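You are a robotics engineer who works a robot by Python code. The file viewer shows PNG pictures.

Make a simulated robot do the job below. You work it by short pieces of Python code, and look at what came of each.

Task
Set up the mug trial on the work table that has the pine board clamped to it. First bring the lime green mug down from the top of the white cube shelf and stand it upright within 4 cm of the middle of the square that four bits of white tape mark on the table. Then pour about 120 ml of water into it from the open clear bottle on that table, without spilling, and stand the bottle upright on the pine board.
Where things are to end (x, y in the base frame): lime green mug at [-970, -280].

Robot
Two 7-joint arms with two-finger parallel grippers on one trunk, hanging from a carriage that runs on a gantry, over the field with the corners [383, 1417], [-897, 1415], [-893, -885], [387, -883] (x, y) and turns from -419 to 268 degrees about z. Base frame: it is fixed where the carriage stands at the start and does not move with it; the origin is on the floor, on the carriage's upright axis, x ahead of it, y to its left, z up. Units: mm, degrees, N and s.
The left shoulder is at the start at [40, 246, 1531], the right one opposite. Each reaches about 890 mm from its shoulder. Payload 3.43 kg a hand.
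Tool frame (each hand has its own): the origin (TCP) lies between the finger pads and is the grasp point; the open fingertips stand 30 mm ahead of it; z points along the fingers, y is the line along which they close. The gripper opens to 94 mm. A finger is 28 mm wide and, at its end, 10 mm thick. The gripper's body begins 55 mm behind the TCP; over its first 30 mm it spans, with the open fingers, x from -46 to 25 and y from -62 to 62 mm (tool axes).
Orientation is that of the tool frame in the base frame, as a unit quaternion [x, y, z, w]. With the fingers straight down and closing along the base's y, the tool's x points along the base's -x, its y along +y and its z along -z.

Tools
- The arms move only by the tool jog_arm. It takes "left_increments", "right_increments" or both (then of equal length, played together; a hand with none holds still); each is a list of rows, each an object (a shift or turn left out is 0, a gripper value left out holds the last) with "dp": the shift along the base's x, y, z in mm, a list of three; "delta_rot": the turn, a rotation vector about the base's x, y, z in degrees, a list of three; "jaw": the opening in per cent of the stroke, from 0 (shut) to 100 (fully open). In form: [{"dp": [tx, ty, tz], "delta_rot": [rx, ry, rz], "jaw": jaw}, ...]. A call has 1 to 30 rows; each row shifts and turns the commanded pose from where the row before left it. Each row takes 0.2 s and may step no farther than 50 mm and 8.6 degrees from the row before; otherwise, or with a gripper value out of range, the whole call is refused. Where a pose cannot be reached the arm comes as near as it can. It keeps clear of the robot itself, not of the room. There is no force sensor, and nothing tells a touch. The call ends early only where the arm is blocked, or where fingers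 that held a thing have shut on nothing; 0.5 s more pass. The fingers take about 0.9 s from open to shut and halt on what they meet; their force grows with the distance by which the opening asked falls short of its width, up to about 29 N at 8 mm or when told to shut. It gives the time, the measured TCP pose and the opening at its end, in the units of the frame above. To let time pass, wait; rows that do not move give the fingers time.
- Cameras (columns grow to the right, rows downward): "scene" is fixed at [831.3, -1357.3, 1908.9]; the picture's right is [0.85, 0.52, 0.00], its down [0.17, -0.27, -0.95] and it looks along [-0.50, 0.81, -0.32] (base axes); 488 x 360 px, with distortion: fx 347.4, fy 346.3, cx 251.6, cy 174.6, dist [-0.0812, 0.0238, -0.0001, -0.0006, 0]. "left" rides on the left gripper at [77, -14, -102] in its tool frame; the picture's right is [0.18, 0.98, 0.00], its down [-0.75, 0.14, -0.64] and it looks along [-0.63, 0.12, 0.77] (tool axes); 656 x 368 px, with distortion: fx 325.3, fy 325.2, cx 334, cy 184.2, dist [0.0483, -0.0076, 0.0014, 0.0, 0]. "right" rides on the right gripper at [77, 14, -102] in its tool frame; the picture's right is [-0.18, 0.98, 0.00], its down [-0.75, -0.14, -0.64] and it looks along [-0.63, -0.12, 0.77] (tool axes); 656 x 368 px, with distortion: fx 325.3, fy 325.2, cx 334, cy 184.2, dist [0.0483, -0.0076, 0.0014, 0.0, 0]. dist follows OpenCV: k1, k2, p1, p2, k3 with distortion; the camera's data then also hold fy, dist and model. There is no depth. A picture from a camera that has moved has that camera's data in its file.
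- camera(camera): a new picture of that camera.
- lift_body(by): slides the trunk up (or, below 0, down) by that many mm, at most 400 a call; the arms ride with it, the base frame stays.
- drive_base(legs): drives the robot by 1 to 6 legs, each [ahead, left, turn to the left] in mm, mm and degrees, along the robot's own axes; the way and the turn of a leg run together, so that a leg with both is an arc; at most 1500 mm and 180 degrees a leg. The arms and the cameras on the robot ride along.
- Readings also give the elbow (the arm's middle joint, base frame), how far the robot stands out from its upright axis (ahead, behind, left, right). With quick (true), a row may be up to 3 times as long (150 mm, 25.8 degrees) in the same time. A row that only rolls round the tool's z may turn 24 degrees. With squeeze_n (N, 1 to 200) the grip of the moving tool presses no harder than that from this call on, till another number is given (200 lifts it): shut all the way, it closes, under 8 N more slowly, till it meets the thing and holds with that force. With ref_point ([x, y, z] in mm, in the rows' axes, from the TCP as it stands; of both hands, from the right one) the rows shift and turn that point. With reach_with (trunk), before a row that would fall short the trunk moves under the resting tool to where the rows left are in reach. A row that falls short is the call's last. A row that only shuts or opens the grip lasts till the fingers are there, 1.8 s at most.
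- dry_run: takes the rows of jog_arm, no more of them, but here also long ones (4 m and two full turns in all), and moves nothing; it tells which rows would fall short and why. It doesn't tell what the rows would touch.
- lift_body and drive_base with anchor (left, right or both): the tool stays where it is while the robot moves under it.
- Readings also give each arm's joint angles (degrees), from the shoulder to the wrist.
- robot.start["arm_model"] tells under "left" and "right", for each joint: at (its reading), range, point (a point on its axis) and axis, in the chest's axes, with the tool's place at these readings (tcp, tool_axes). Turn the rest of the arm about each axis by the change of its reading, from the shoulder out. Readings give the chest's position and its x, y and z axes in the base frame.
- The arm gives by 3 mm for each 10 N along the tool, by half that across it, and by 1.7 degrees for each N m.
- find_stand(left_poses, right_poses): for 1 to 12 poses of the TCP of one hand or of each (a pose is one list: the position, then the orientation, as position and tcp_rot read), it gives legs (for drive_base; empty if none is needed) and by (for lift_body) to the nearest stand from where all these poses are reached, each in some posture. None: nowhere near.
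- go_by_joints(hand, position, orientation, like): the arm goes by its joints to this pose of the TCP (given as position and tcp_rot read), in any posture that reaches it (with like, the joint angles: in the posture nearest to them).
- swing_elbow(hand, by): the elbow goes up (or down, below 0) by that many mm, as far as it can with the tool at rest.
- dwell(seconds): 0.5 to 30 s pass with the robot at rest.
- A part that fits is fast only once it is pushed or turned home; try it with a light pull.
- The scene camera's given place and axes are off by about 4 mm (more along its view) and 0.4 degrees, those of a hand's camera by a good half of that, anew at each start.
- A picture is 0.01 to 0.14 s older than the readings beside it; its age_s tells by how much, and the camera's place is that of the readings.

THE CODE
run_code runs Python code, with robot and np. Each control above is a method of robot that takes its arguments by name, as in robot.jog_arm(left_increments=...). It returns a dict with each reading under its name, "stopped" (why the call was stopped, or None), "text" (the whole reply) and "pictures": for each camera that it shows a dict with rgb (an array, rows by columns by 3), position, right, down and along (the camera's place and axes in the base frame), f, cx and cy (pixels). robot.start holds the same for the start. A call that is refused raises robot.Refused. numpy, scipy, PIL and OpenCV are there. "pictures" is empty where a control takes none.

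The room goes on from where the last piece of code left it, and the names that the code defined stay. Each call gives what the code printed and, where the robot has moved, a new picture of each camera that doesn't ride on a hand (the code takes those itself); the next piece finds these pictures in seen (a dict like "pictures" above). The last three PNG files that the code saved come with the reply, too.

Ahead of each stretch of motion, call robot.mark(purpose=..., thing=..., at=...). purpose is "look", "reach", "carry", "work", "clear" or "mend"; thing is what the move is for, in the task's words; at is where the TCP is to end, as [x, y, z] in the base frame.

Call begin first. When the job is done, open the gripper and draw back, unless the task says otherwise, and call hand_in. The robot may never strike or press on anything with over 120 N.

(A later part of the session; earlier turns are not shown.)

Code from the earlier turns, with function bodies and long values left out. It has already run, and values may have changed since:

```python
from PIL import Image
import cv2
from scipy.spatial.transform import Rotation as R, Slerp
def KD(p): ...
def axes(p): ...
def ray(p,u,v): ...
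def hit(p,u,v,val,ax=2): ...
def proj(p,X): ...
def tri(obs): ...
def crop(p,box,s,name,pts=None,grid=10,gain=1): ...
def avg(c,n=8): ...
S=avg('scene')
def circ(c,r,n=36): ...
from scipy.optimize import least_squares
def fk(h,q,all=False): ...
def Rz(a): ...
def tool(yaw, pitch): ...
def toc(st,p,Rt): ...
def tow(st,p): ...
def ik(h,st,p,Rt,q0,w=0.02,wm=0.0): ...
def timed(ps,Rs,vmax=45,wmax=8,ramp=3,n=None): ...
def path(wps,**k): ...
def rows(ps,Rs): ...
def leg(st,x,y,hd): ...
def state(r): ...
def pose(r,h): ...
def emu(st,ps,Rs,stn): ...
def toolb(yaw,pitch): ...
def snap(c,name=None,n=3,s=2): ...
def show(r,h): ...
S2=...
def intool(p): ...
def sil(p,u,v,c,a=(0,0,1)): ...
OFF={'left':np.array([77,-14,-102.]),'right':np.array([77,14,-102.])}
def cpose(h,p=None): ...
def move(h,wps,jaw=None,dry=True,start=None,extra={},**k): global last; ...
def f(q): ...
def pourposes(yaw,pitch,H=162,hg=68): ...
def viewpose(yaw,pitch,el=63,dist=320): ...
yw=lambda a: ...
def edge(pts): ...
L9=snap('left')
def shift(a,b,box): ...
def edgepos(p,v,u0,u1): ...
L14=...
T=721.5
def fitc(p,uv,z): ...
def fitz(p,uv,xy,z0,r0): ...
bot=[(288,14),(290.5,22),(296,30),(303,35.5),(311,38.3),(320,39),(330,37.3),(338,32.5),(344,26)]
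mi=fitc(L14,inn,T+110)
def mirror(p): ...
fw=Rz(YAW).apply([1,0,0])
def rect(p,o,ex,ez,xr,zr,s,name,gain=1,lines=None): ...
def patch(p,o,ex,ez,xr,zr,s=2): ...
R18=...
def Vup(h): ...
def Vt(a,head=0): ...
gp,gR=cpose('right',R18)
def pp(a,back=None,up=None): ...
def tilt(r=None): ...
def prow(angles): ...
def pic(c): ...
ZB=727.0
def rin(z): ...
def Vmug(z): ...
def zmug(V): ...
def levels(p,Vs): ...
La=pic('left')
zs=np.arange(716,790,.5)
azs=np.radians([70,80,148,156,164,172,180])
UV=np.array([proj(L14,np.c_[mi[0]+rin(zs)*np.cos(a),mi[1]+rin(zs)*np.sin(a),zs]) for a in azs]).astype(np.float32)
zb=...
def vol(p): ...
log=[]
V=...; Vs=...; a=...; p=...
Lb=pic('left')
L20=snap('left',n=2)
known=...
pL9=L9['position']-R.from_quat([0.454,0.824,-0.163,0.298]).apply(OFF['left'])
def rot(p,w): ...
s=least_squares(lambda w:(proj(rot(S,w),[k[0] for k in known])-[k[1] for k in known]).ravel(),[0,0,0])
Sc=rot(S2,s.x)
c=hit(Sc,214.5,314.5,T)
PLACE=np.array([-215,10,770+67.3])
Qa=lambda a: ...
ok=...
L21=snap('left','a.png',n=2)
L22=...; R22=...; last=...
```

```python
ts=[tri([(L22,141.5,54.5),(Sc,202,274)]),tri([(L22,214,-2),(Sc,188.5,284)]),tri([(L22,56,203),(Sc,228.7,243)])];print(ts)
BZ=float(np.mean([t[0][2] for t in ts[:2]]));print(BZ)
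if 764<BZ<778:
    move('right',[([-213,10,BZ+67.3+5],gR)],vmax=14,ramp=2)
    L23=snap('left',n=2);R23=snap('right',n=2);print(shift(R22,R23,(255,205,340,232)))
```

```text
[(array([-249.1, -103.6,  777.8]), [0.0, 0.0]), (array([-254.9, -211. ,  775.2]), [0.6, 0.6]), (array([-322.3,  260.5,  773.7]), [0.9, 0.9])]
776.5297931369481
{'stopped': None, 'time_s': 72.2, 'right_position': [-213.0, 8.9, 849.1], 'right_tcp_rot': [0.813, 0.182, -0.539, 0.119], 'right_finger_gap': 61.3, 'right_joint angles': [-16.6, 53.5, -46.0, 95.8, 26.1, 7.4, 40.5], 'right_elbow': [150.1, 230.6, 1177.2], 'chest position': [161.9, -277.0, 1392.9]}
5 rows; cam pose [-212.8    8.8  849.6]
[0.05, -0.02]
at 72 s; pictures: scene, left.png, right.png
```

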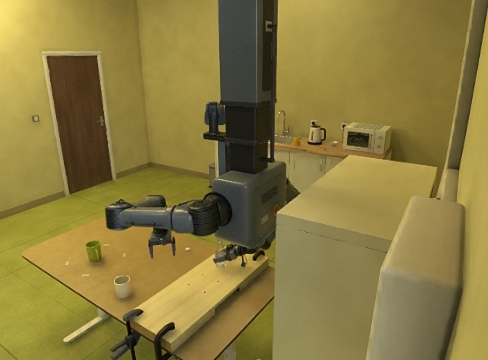

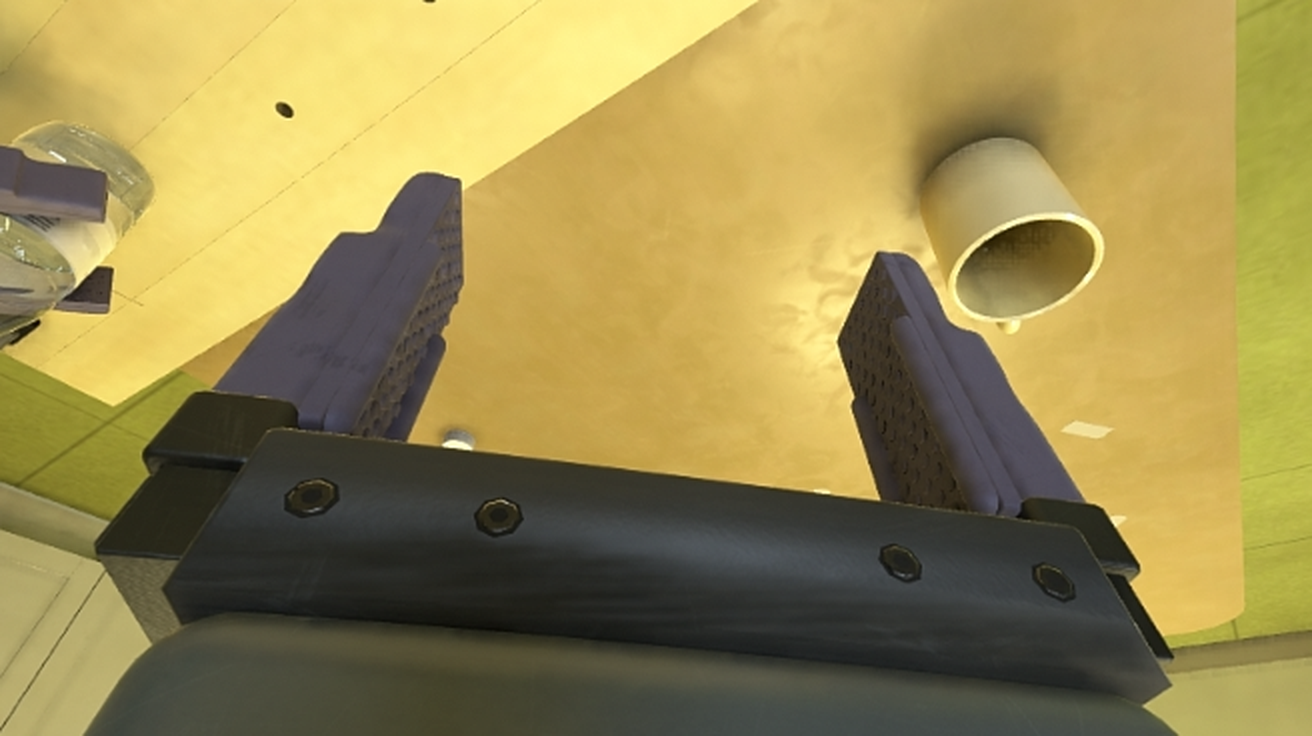

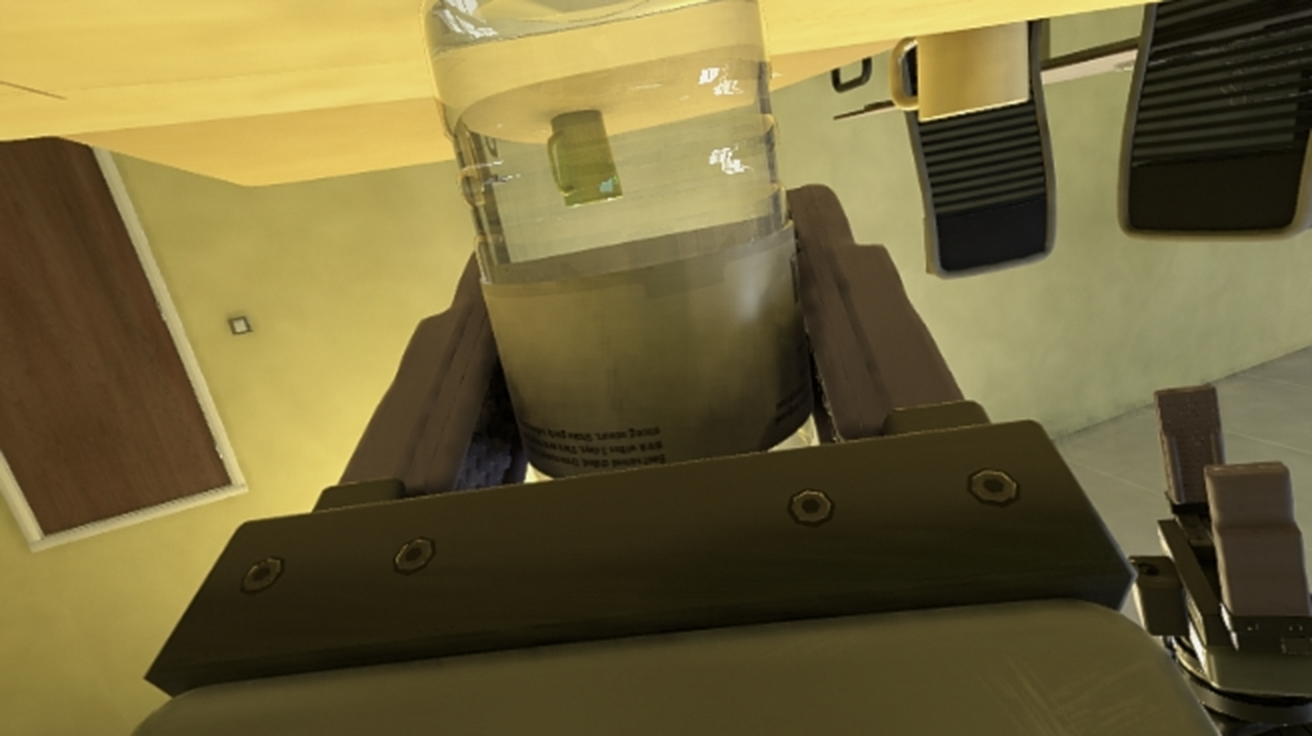

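```python
def gapf(z):
    e=np.array([hit(L23,u,v,z)[:2] for u,v in [(379,0),(234,94),(56,203)]]);k=np.polyfit(e[:,1],e[:,0],1)
    return np.mean([(lambda X:X[0]-np.polyval(k,X[1]))(hit(R23,u,v,z)) for u,v in [(10,69),(450,17.5),(550,3.5)]])
zq=np.arange(765,790,.25);BZ=float(zq[np.argmin([abs(gapf(z)) for z in zq])]);print(BZ,tri([(L23,71.5,152),(R23,33,49)]))
gap=R23['position'][2]-BZ-(R18['position'][2]-T);print('gap',gap)
step=float(np.clip(gap,2,8))
for i in range(4):
    last=robot.jog_arm(right_increments=[{'dp':[0,0,-step/2]}]*2)
    R24=avg('right',2);s1=shift(R23,R24,(255,205,340,232));s2=shift(R23,R24,(500,2,545,16));print(step,last['right_position'],s1,s2)
    if s1 and np.hypot(*s1)>0.3: break
    step=2.
Image.fromarray(R24['rgb']).resize((1312,736),Image.LANCZOS).save('right.png')
```

```text
782.75 (array([-277.4,  106.5,  782.7]), [2.0, 2.0])
gap -0.5500000000000682
2.0 [-211.6, 7.8, 846.7] [-0.03, 0.03] [0.08, 2.76]
2.0 [-213.4, 8.3, 846.1] [-0.03, 0.09] [-0.11, 4.35]
2.0 [-213.6, 8.4, 846.0] [-0.07, 0.12] [0.03, 3.51]
2.0 [-213.7, 8.5, 846.0] [-0.04, 0.41] [-0.06, 2.56]
at 75 s; pictures: scene, right.png
```

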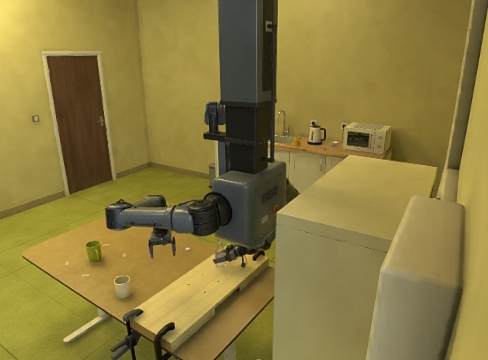

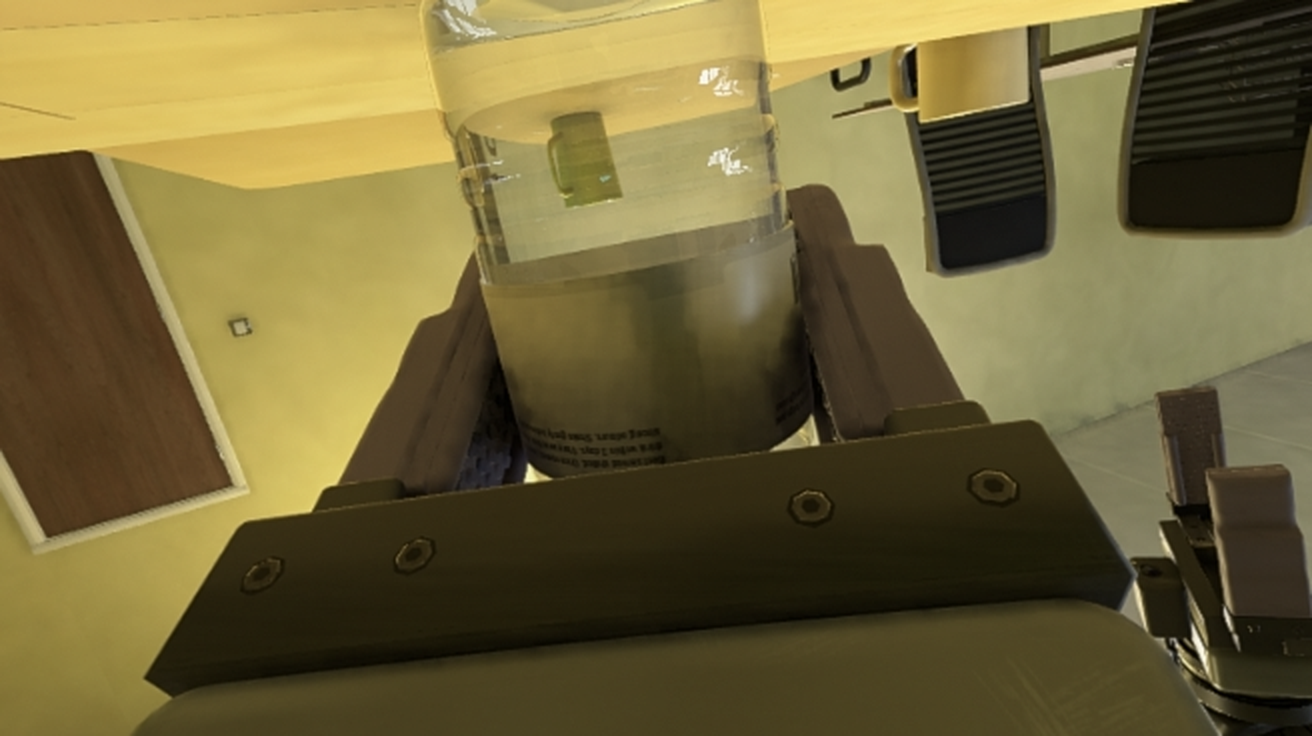

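```python
pR,RR=cpose('right');end=pR-fw*125+[0,0,70]
robot.mark(purpose='clear',thing='open clear bottle',at=end.tolist())
wps=[(pR,gR),(pR-fw*65+[0,0,20],gR),(end,gR)]
q=last['right_joint angles']
for p,r_ in wps: q,e,pts=ik('right',state(last),p,r_,q);print(q,pts[3])
rw=rows(*path(wps,vmax=28,ramp=3));d=robot.dry_run(right_increments=rw)['text'];print(d)
if 'every row' in d and pts[3][0]<280:
    last=robot.jog_arm(right_increments=[{'dp':[0,0,3.5]},{'jaw':100}]);show(last,'right')
    if last['right_finger_gap']>90:
        last=robot.jog_arm(right_increments=rw);print(last['text'])
    L25=snap('left',n=2);R25=snap('right',n=2);S25=snap('scene',s=3,n=2)
```

```text
[-16.4  52.9 -46.   94.7  26.    8.1  40.8] [ 148.9  227.1 1173.7]
[-26.3  60.1 -45.7 100.7  34.3  10.7  42.3] [ 170.   253.6 1214.6]
[-37.6  71.6 -46.6 110.3  46.8  11.2  44.6] [ 166.8  285.3 1278.1]
every row is in reach
{'stopped': None, 'time_s': 75.7, 'right_position': [-213.6, 7.8, 845.2], 'right_tcp_rot': [0.812, 0.18, -0.542, 0.122], 'right_finger_gap': 93.9, 'right_joint angles': [-16.3, 52.8, -46.0, 94.5, 25.9, 8.4, 40.8], 'right_elbow': [150.0, 226.6, 1172.2], 'chest position': [161.8, -276.9, 1392.8]}
time_s: 77.8
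left_position: [-304.7, -325.4, 1025.9]
left_tcp_rot: [0.922, -0.381, -0.065, -0.026]
left_finger_gap: 94.1
left_joint angles: [84.5, 19.5, -101.0, 96.4, -70.9, -10.7, 119.2]
left_elbow: [-197.3, -618.0, 1355.4]
right_position: [-97.8, 60.6, 915.3]
right_tcp_rot: [0.813, 0.18, -0.541, 0.122]
right_finger_gap: 93.9
right_joint angles: [-40.2, 70.8, -43.4, 110.3, 45.5, 12.0, 44.1]
right_elbow: [175.3, 286.2, 1277.6]
right joints allow a turn about the tool's z of: [130.0, -220.0]
trunk travel left (down, up): [-545.0, 236.0]
robot x, y, heading: [160.9, -275.5, -178.4]
stands out: [522.0, 94.0, 398.0, 638.0]
chest position: [161.9, -277.0, 1392.9]
chest axes: [[-0.9997, -0.0257, 0.0], [0.0257, -0.9997, 0.0], [0.0, 0.0, 1.0]]
at 78 s; pictures: scene, left.png, right.png, scene.png
```

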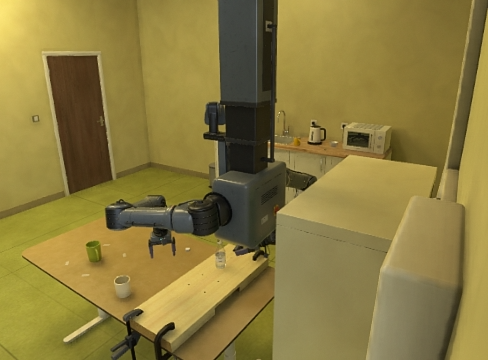

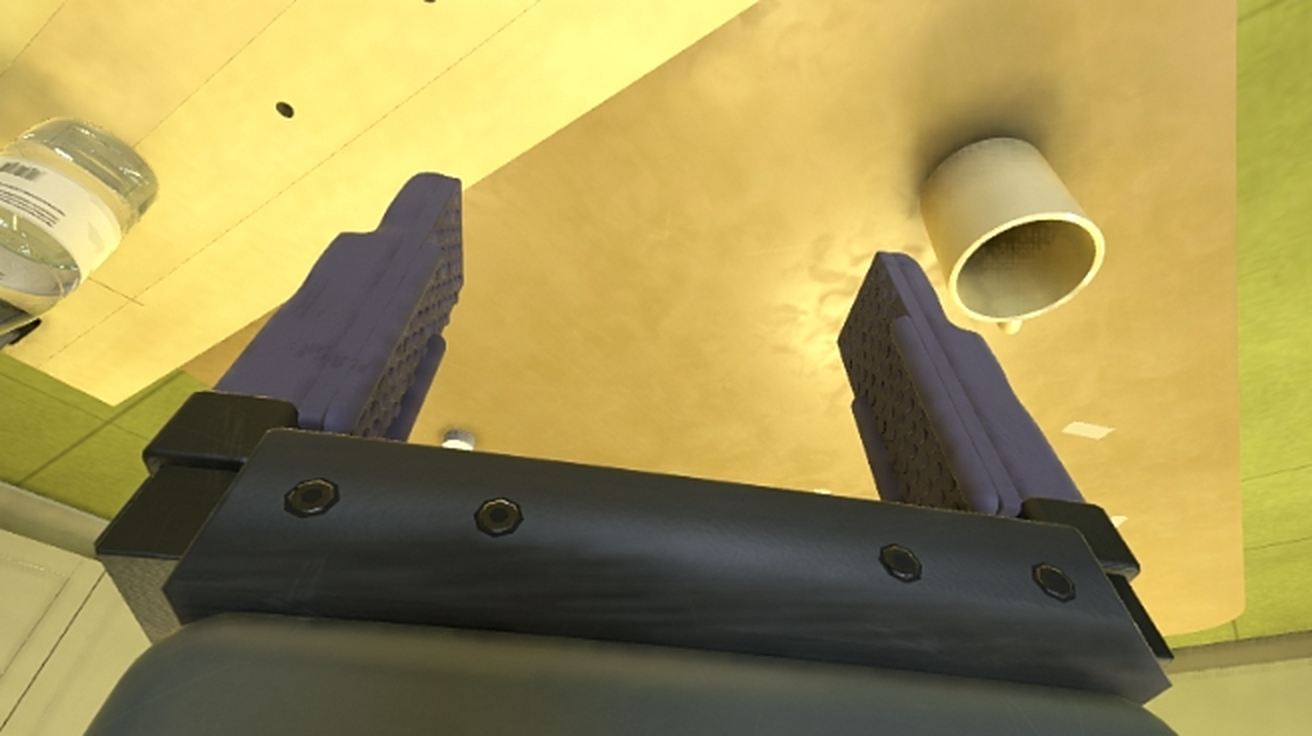

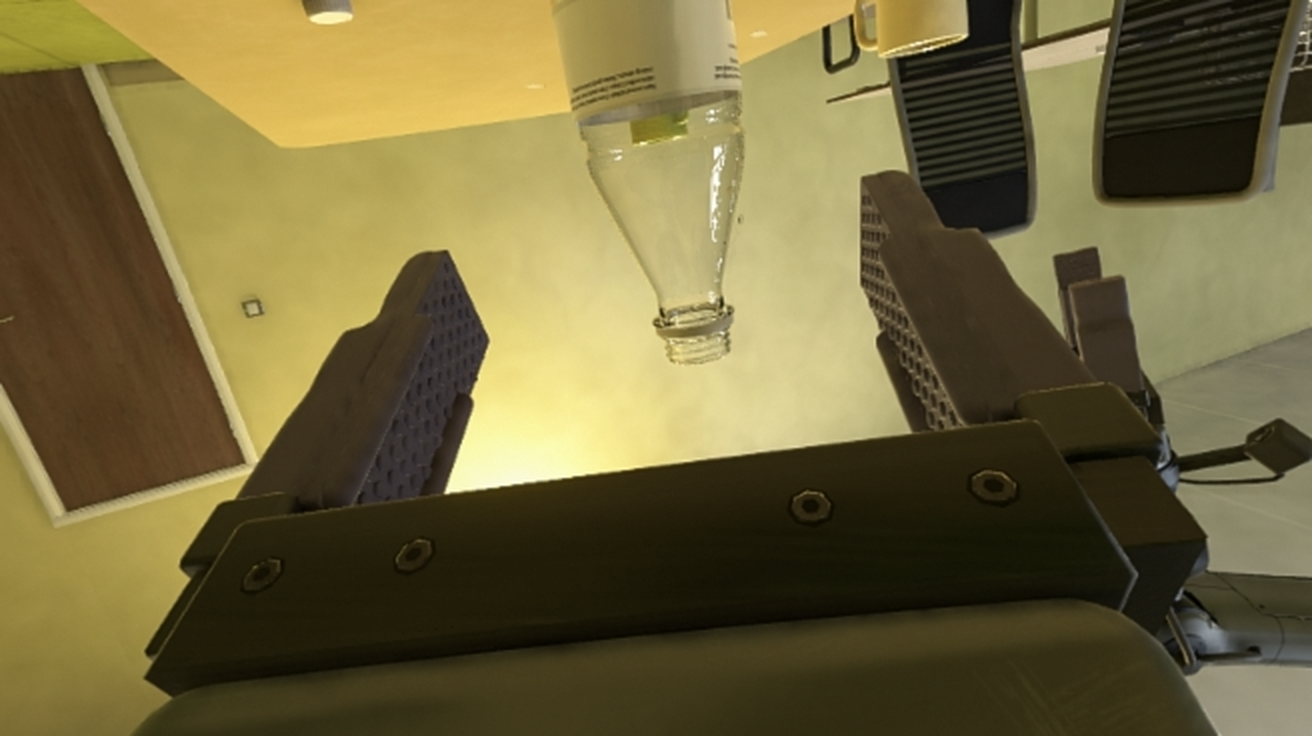

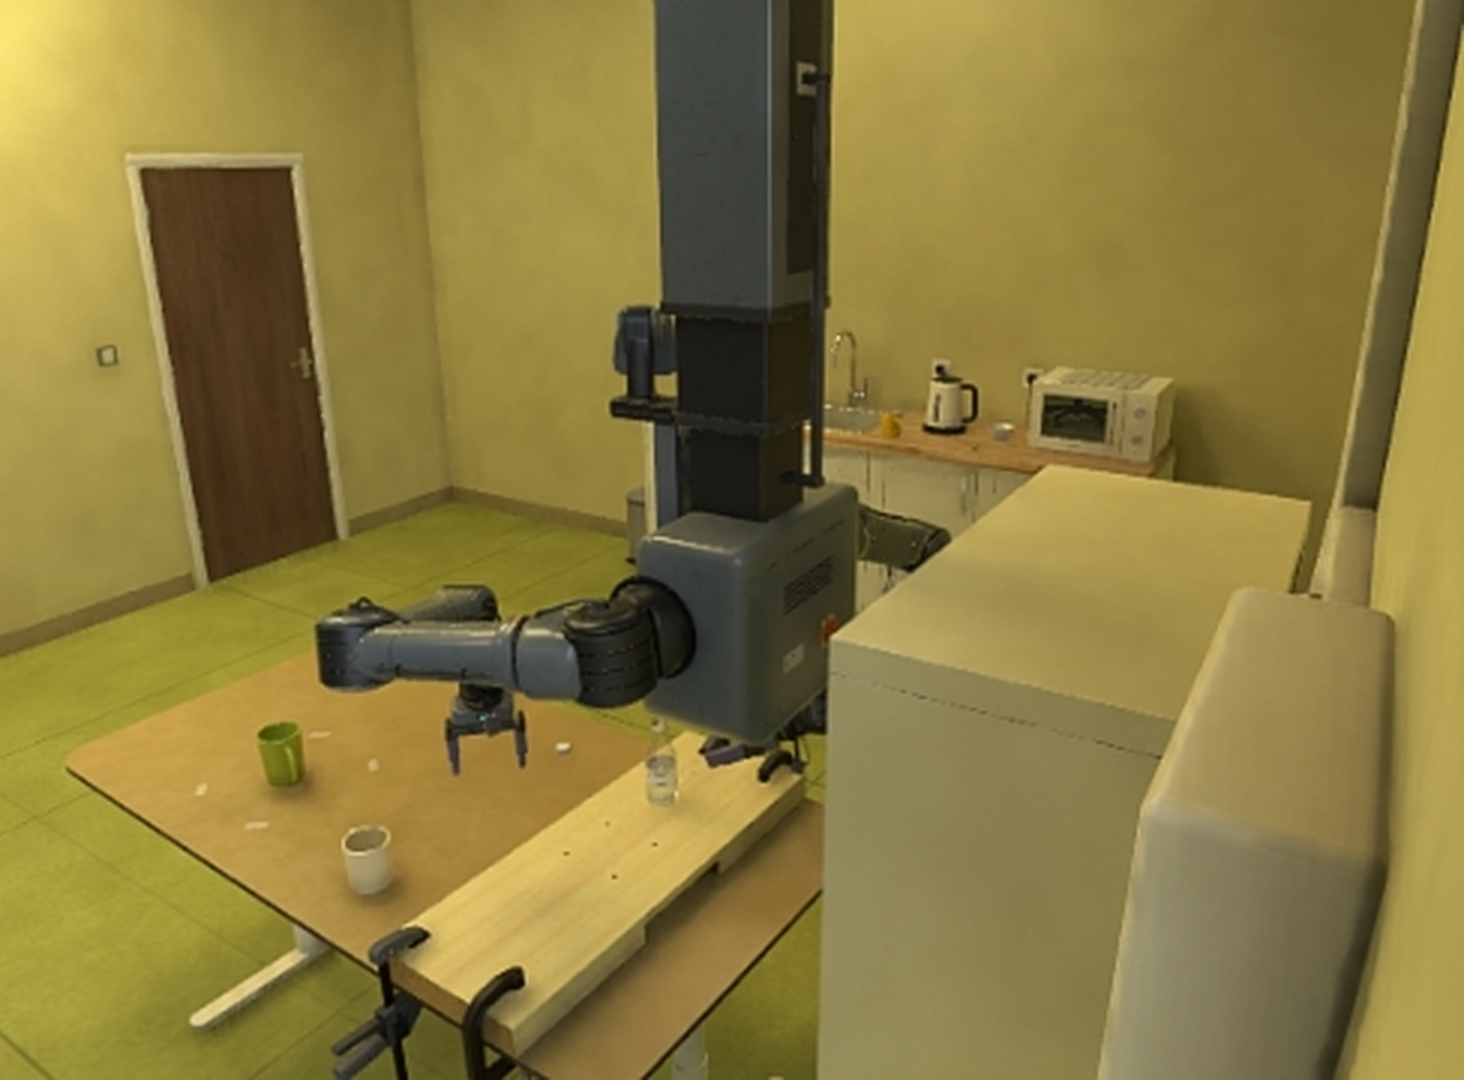

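Request:
hand_in()

```text
Handed in.
```

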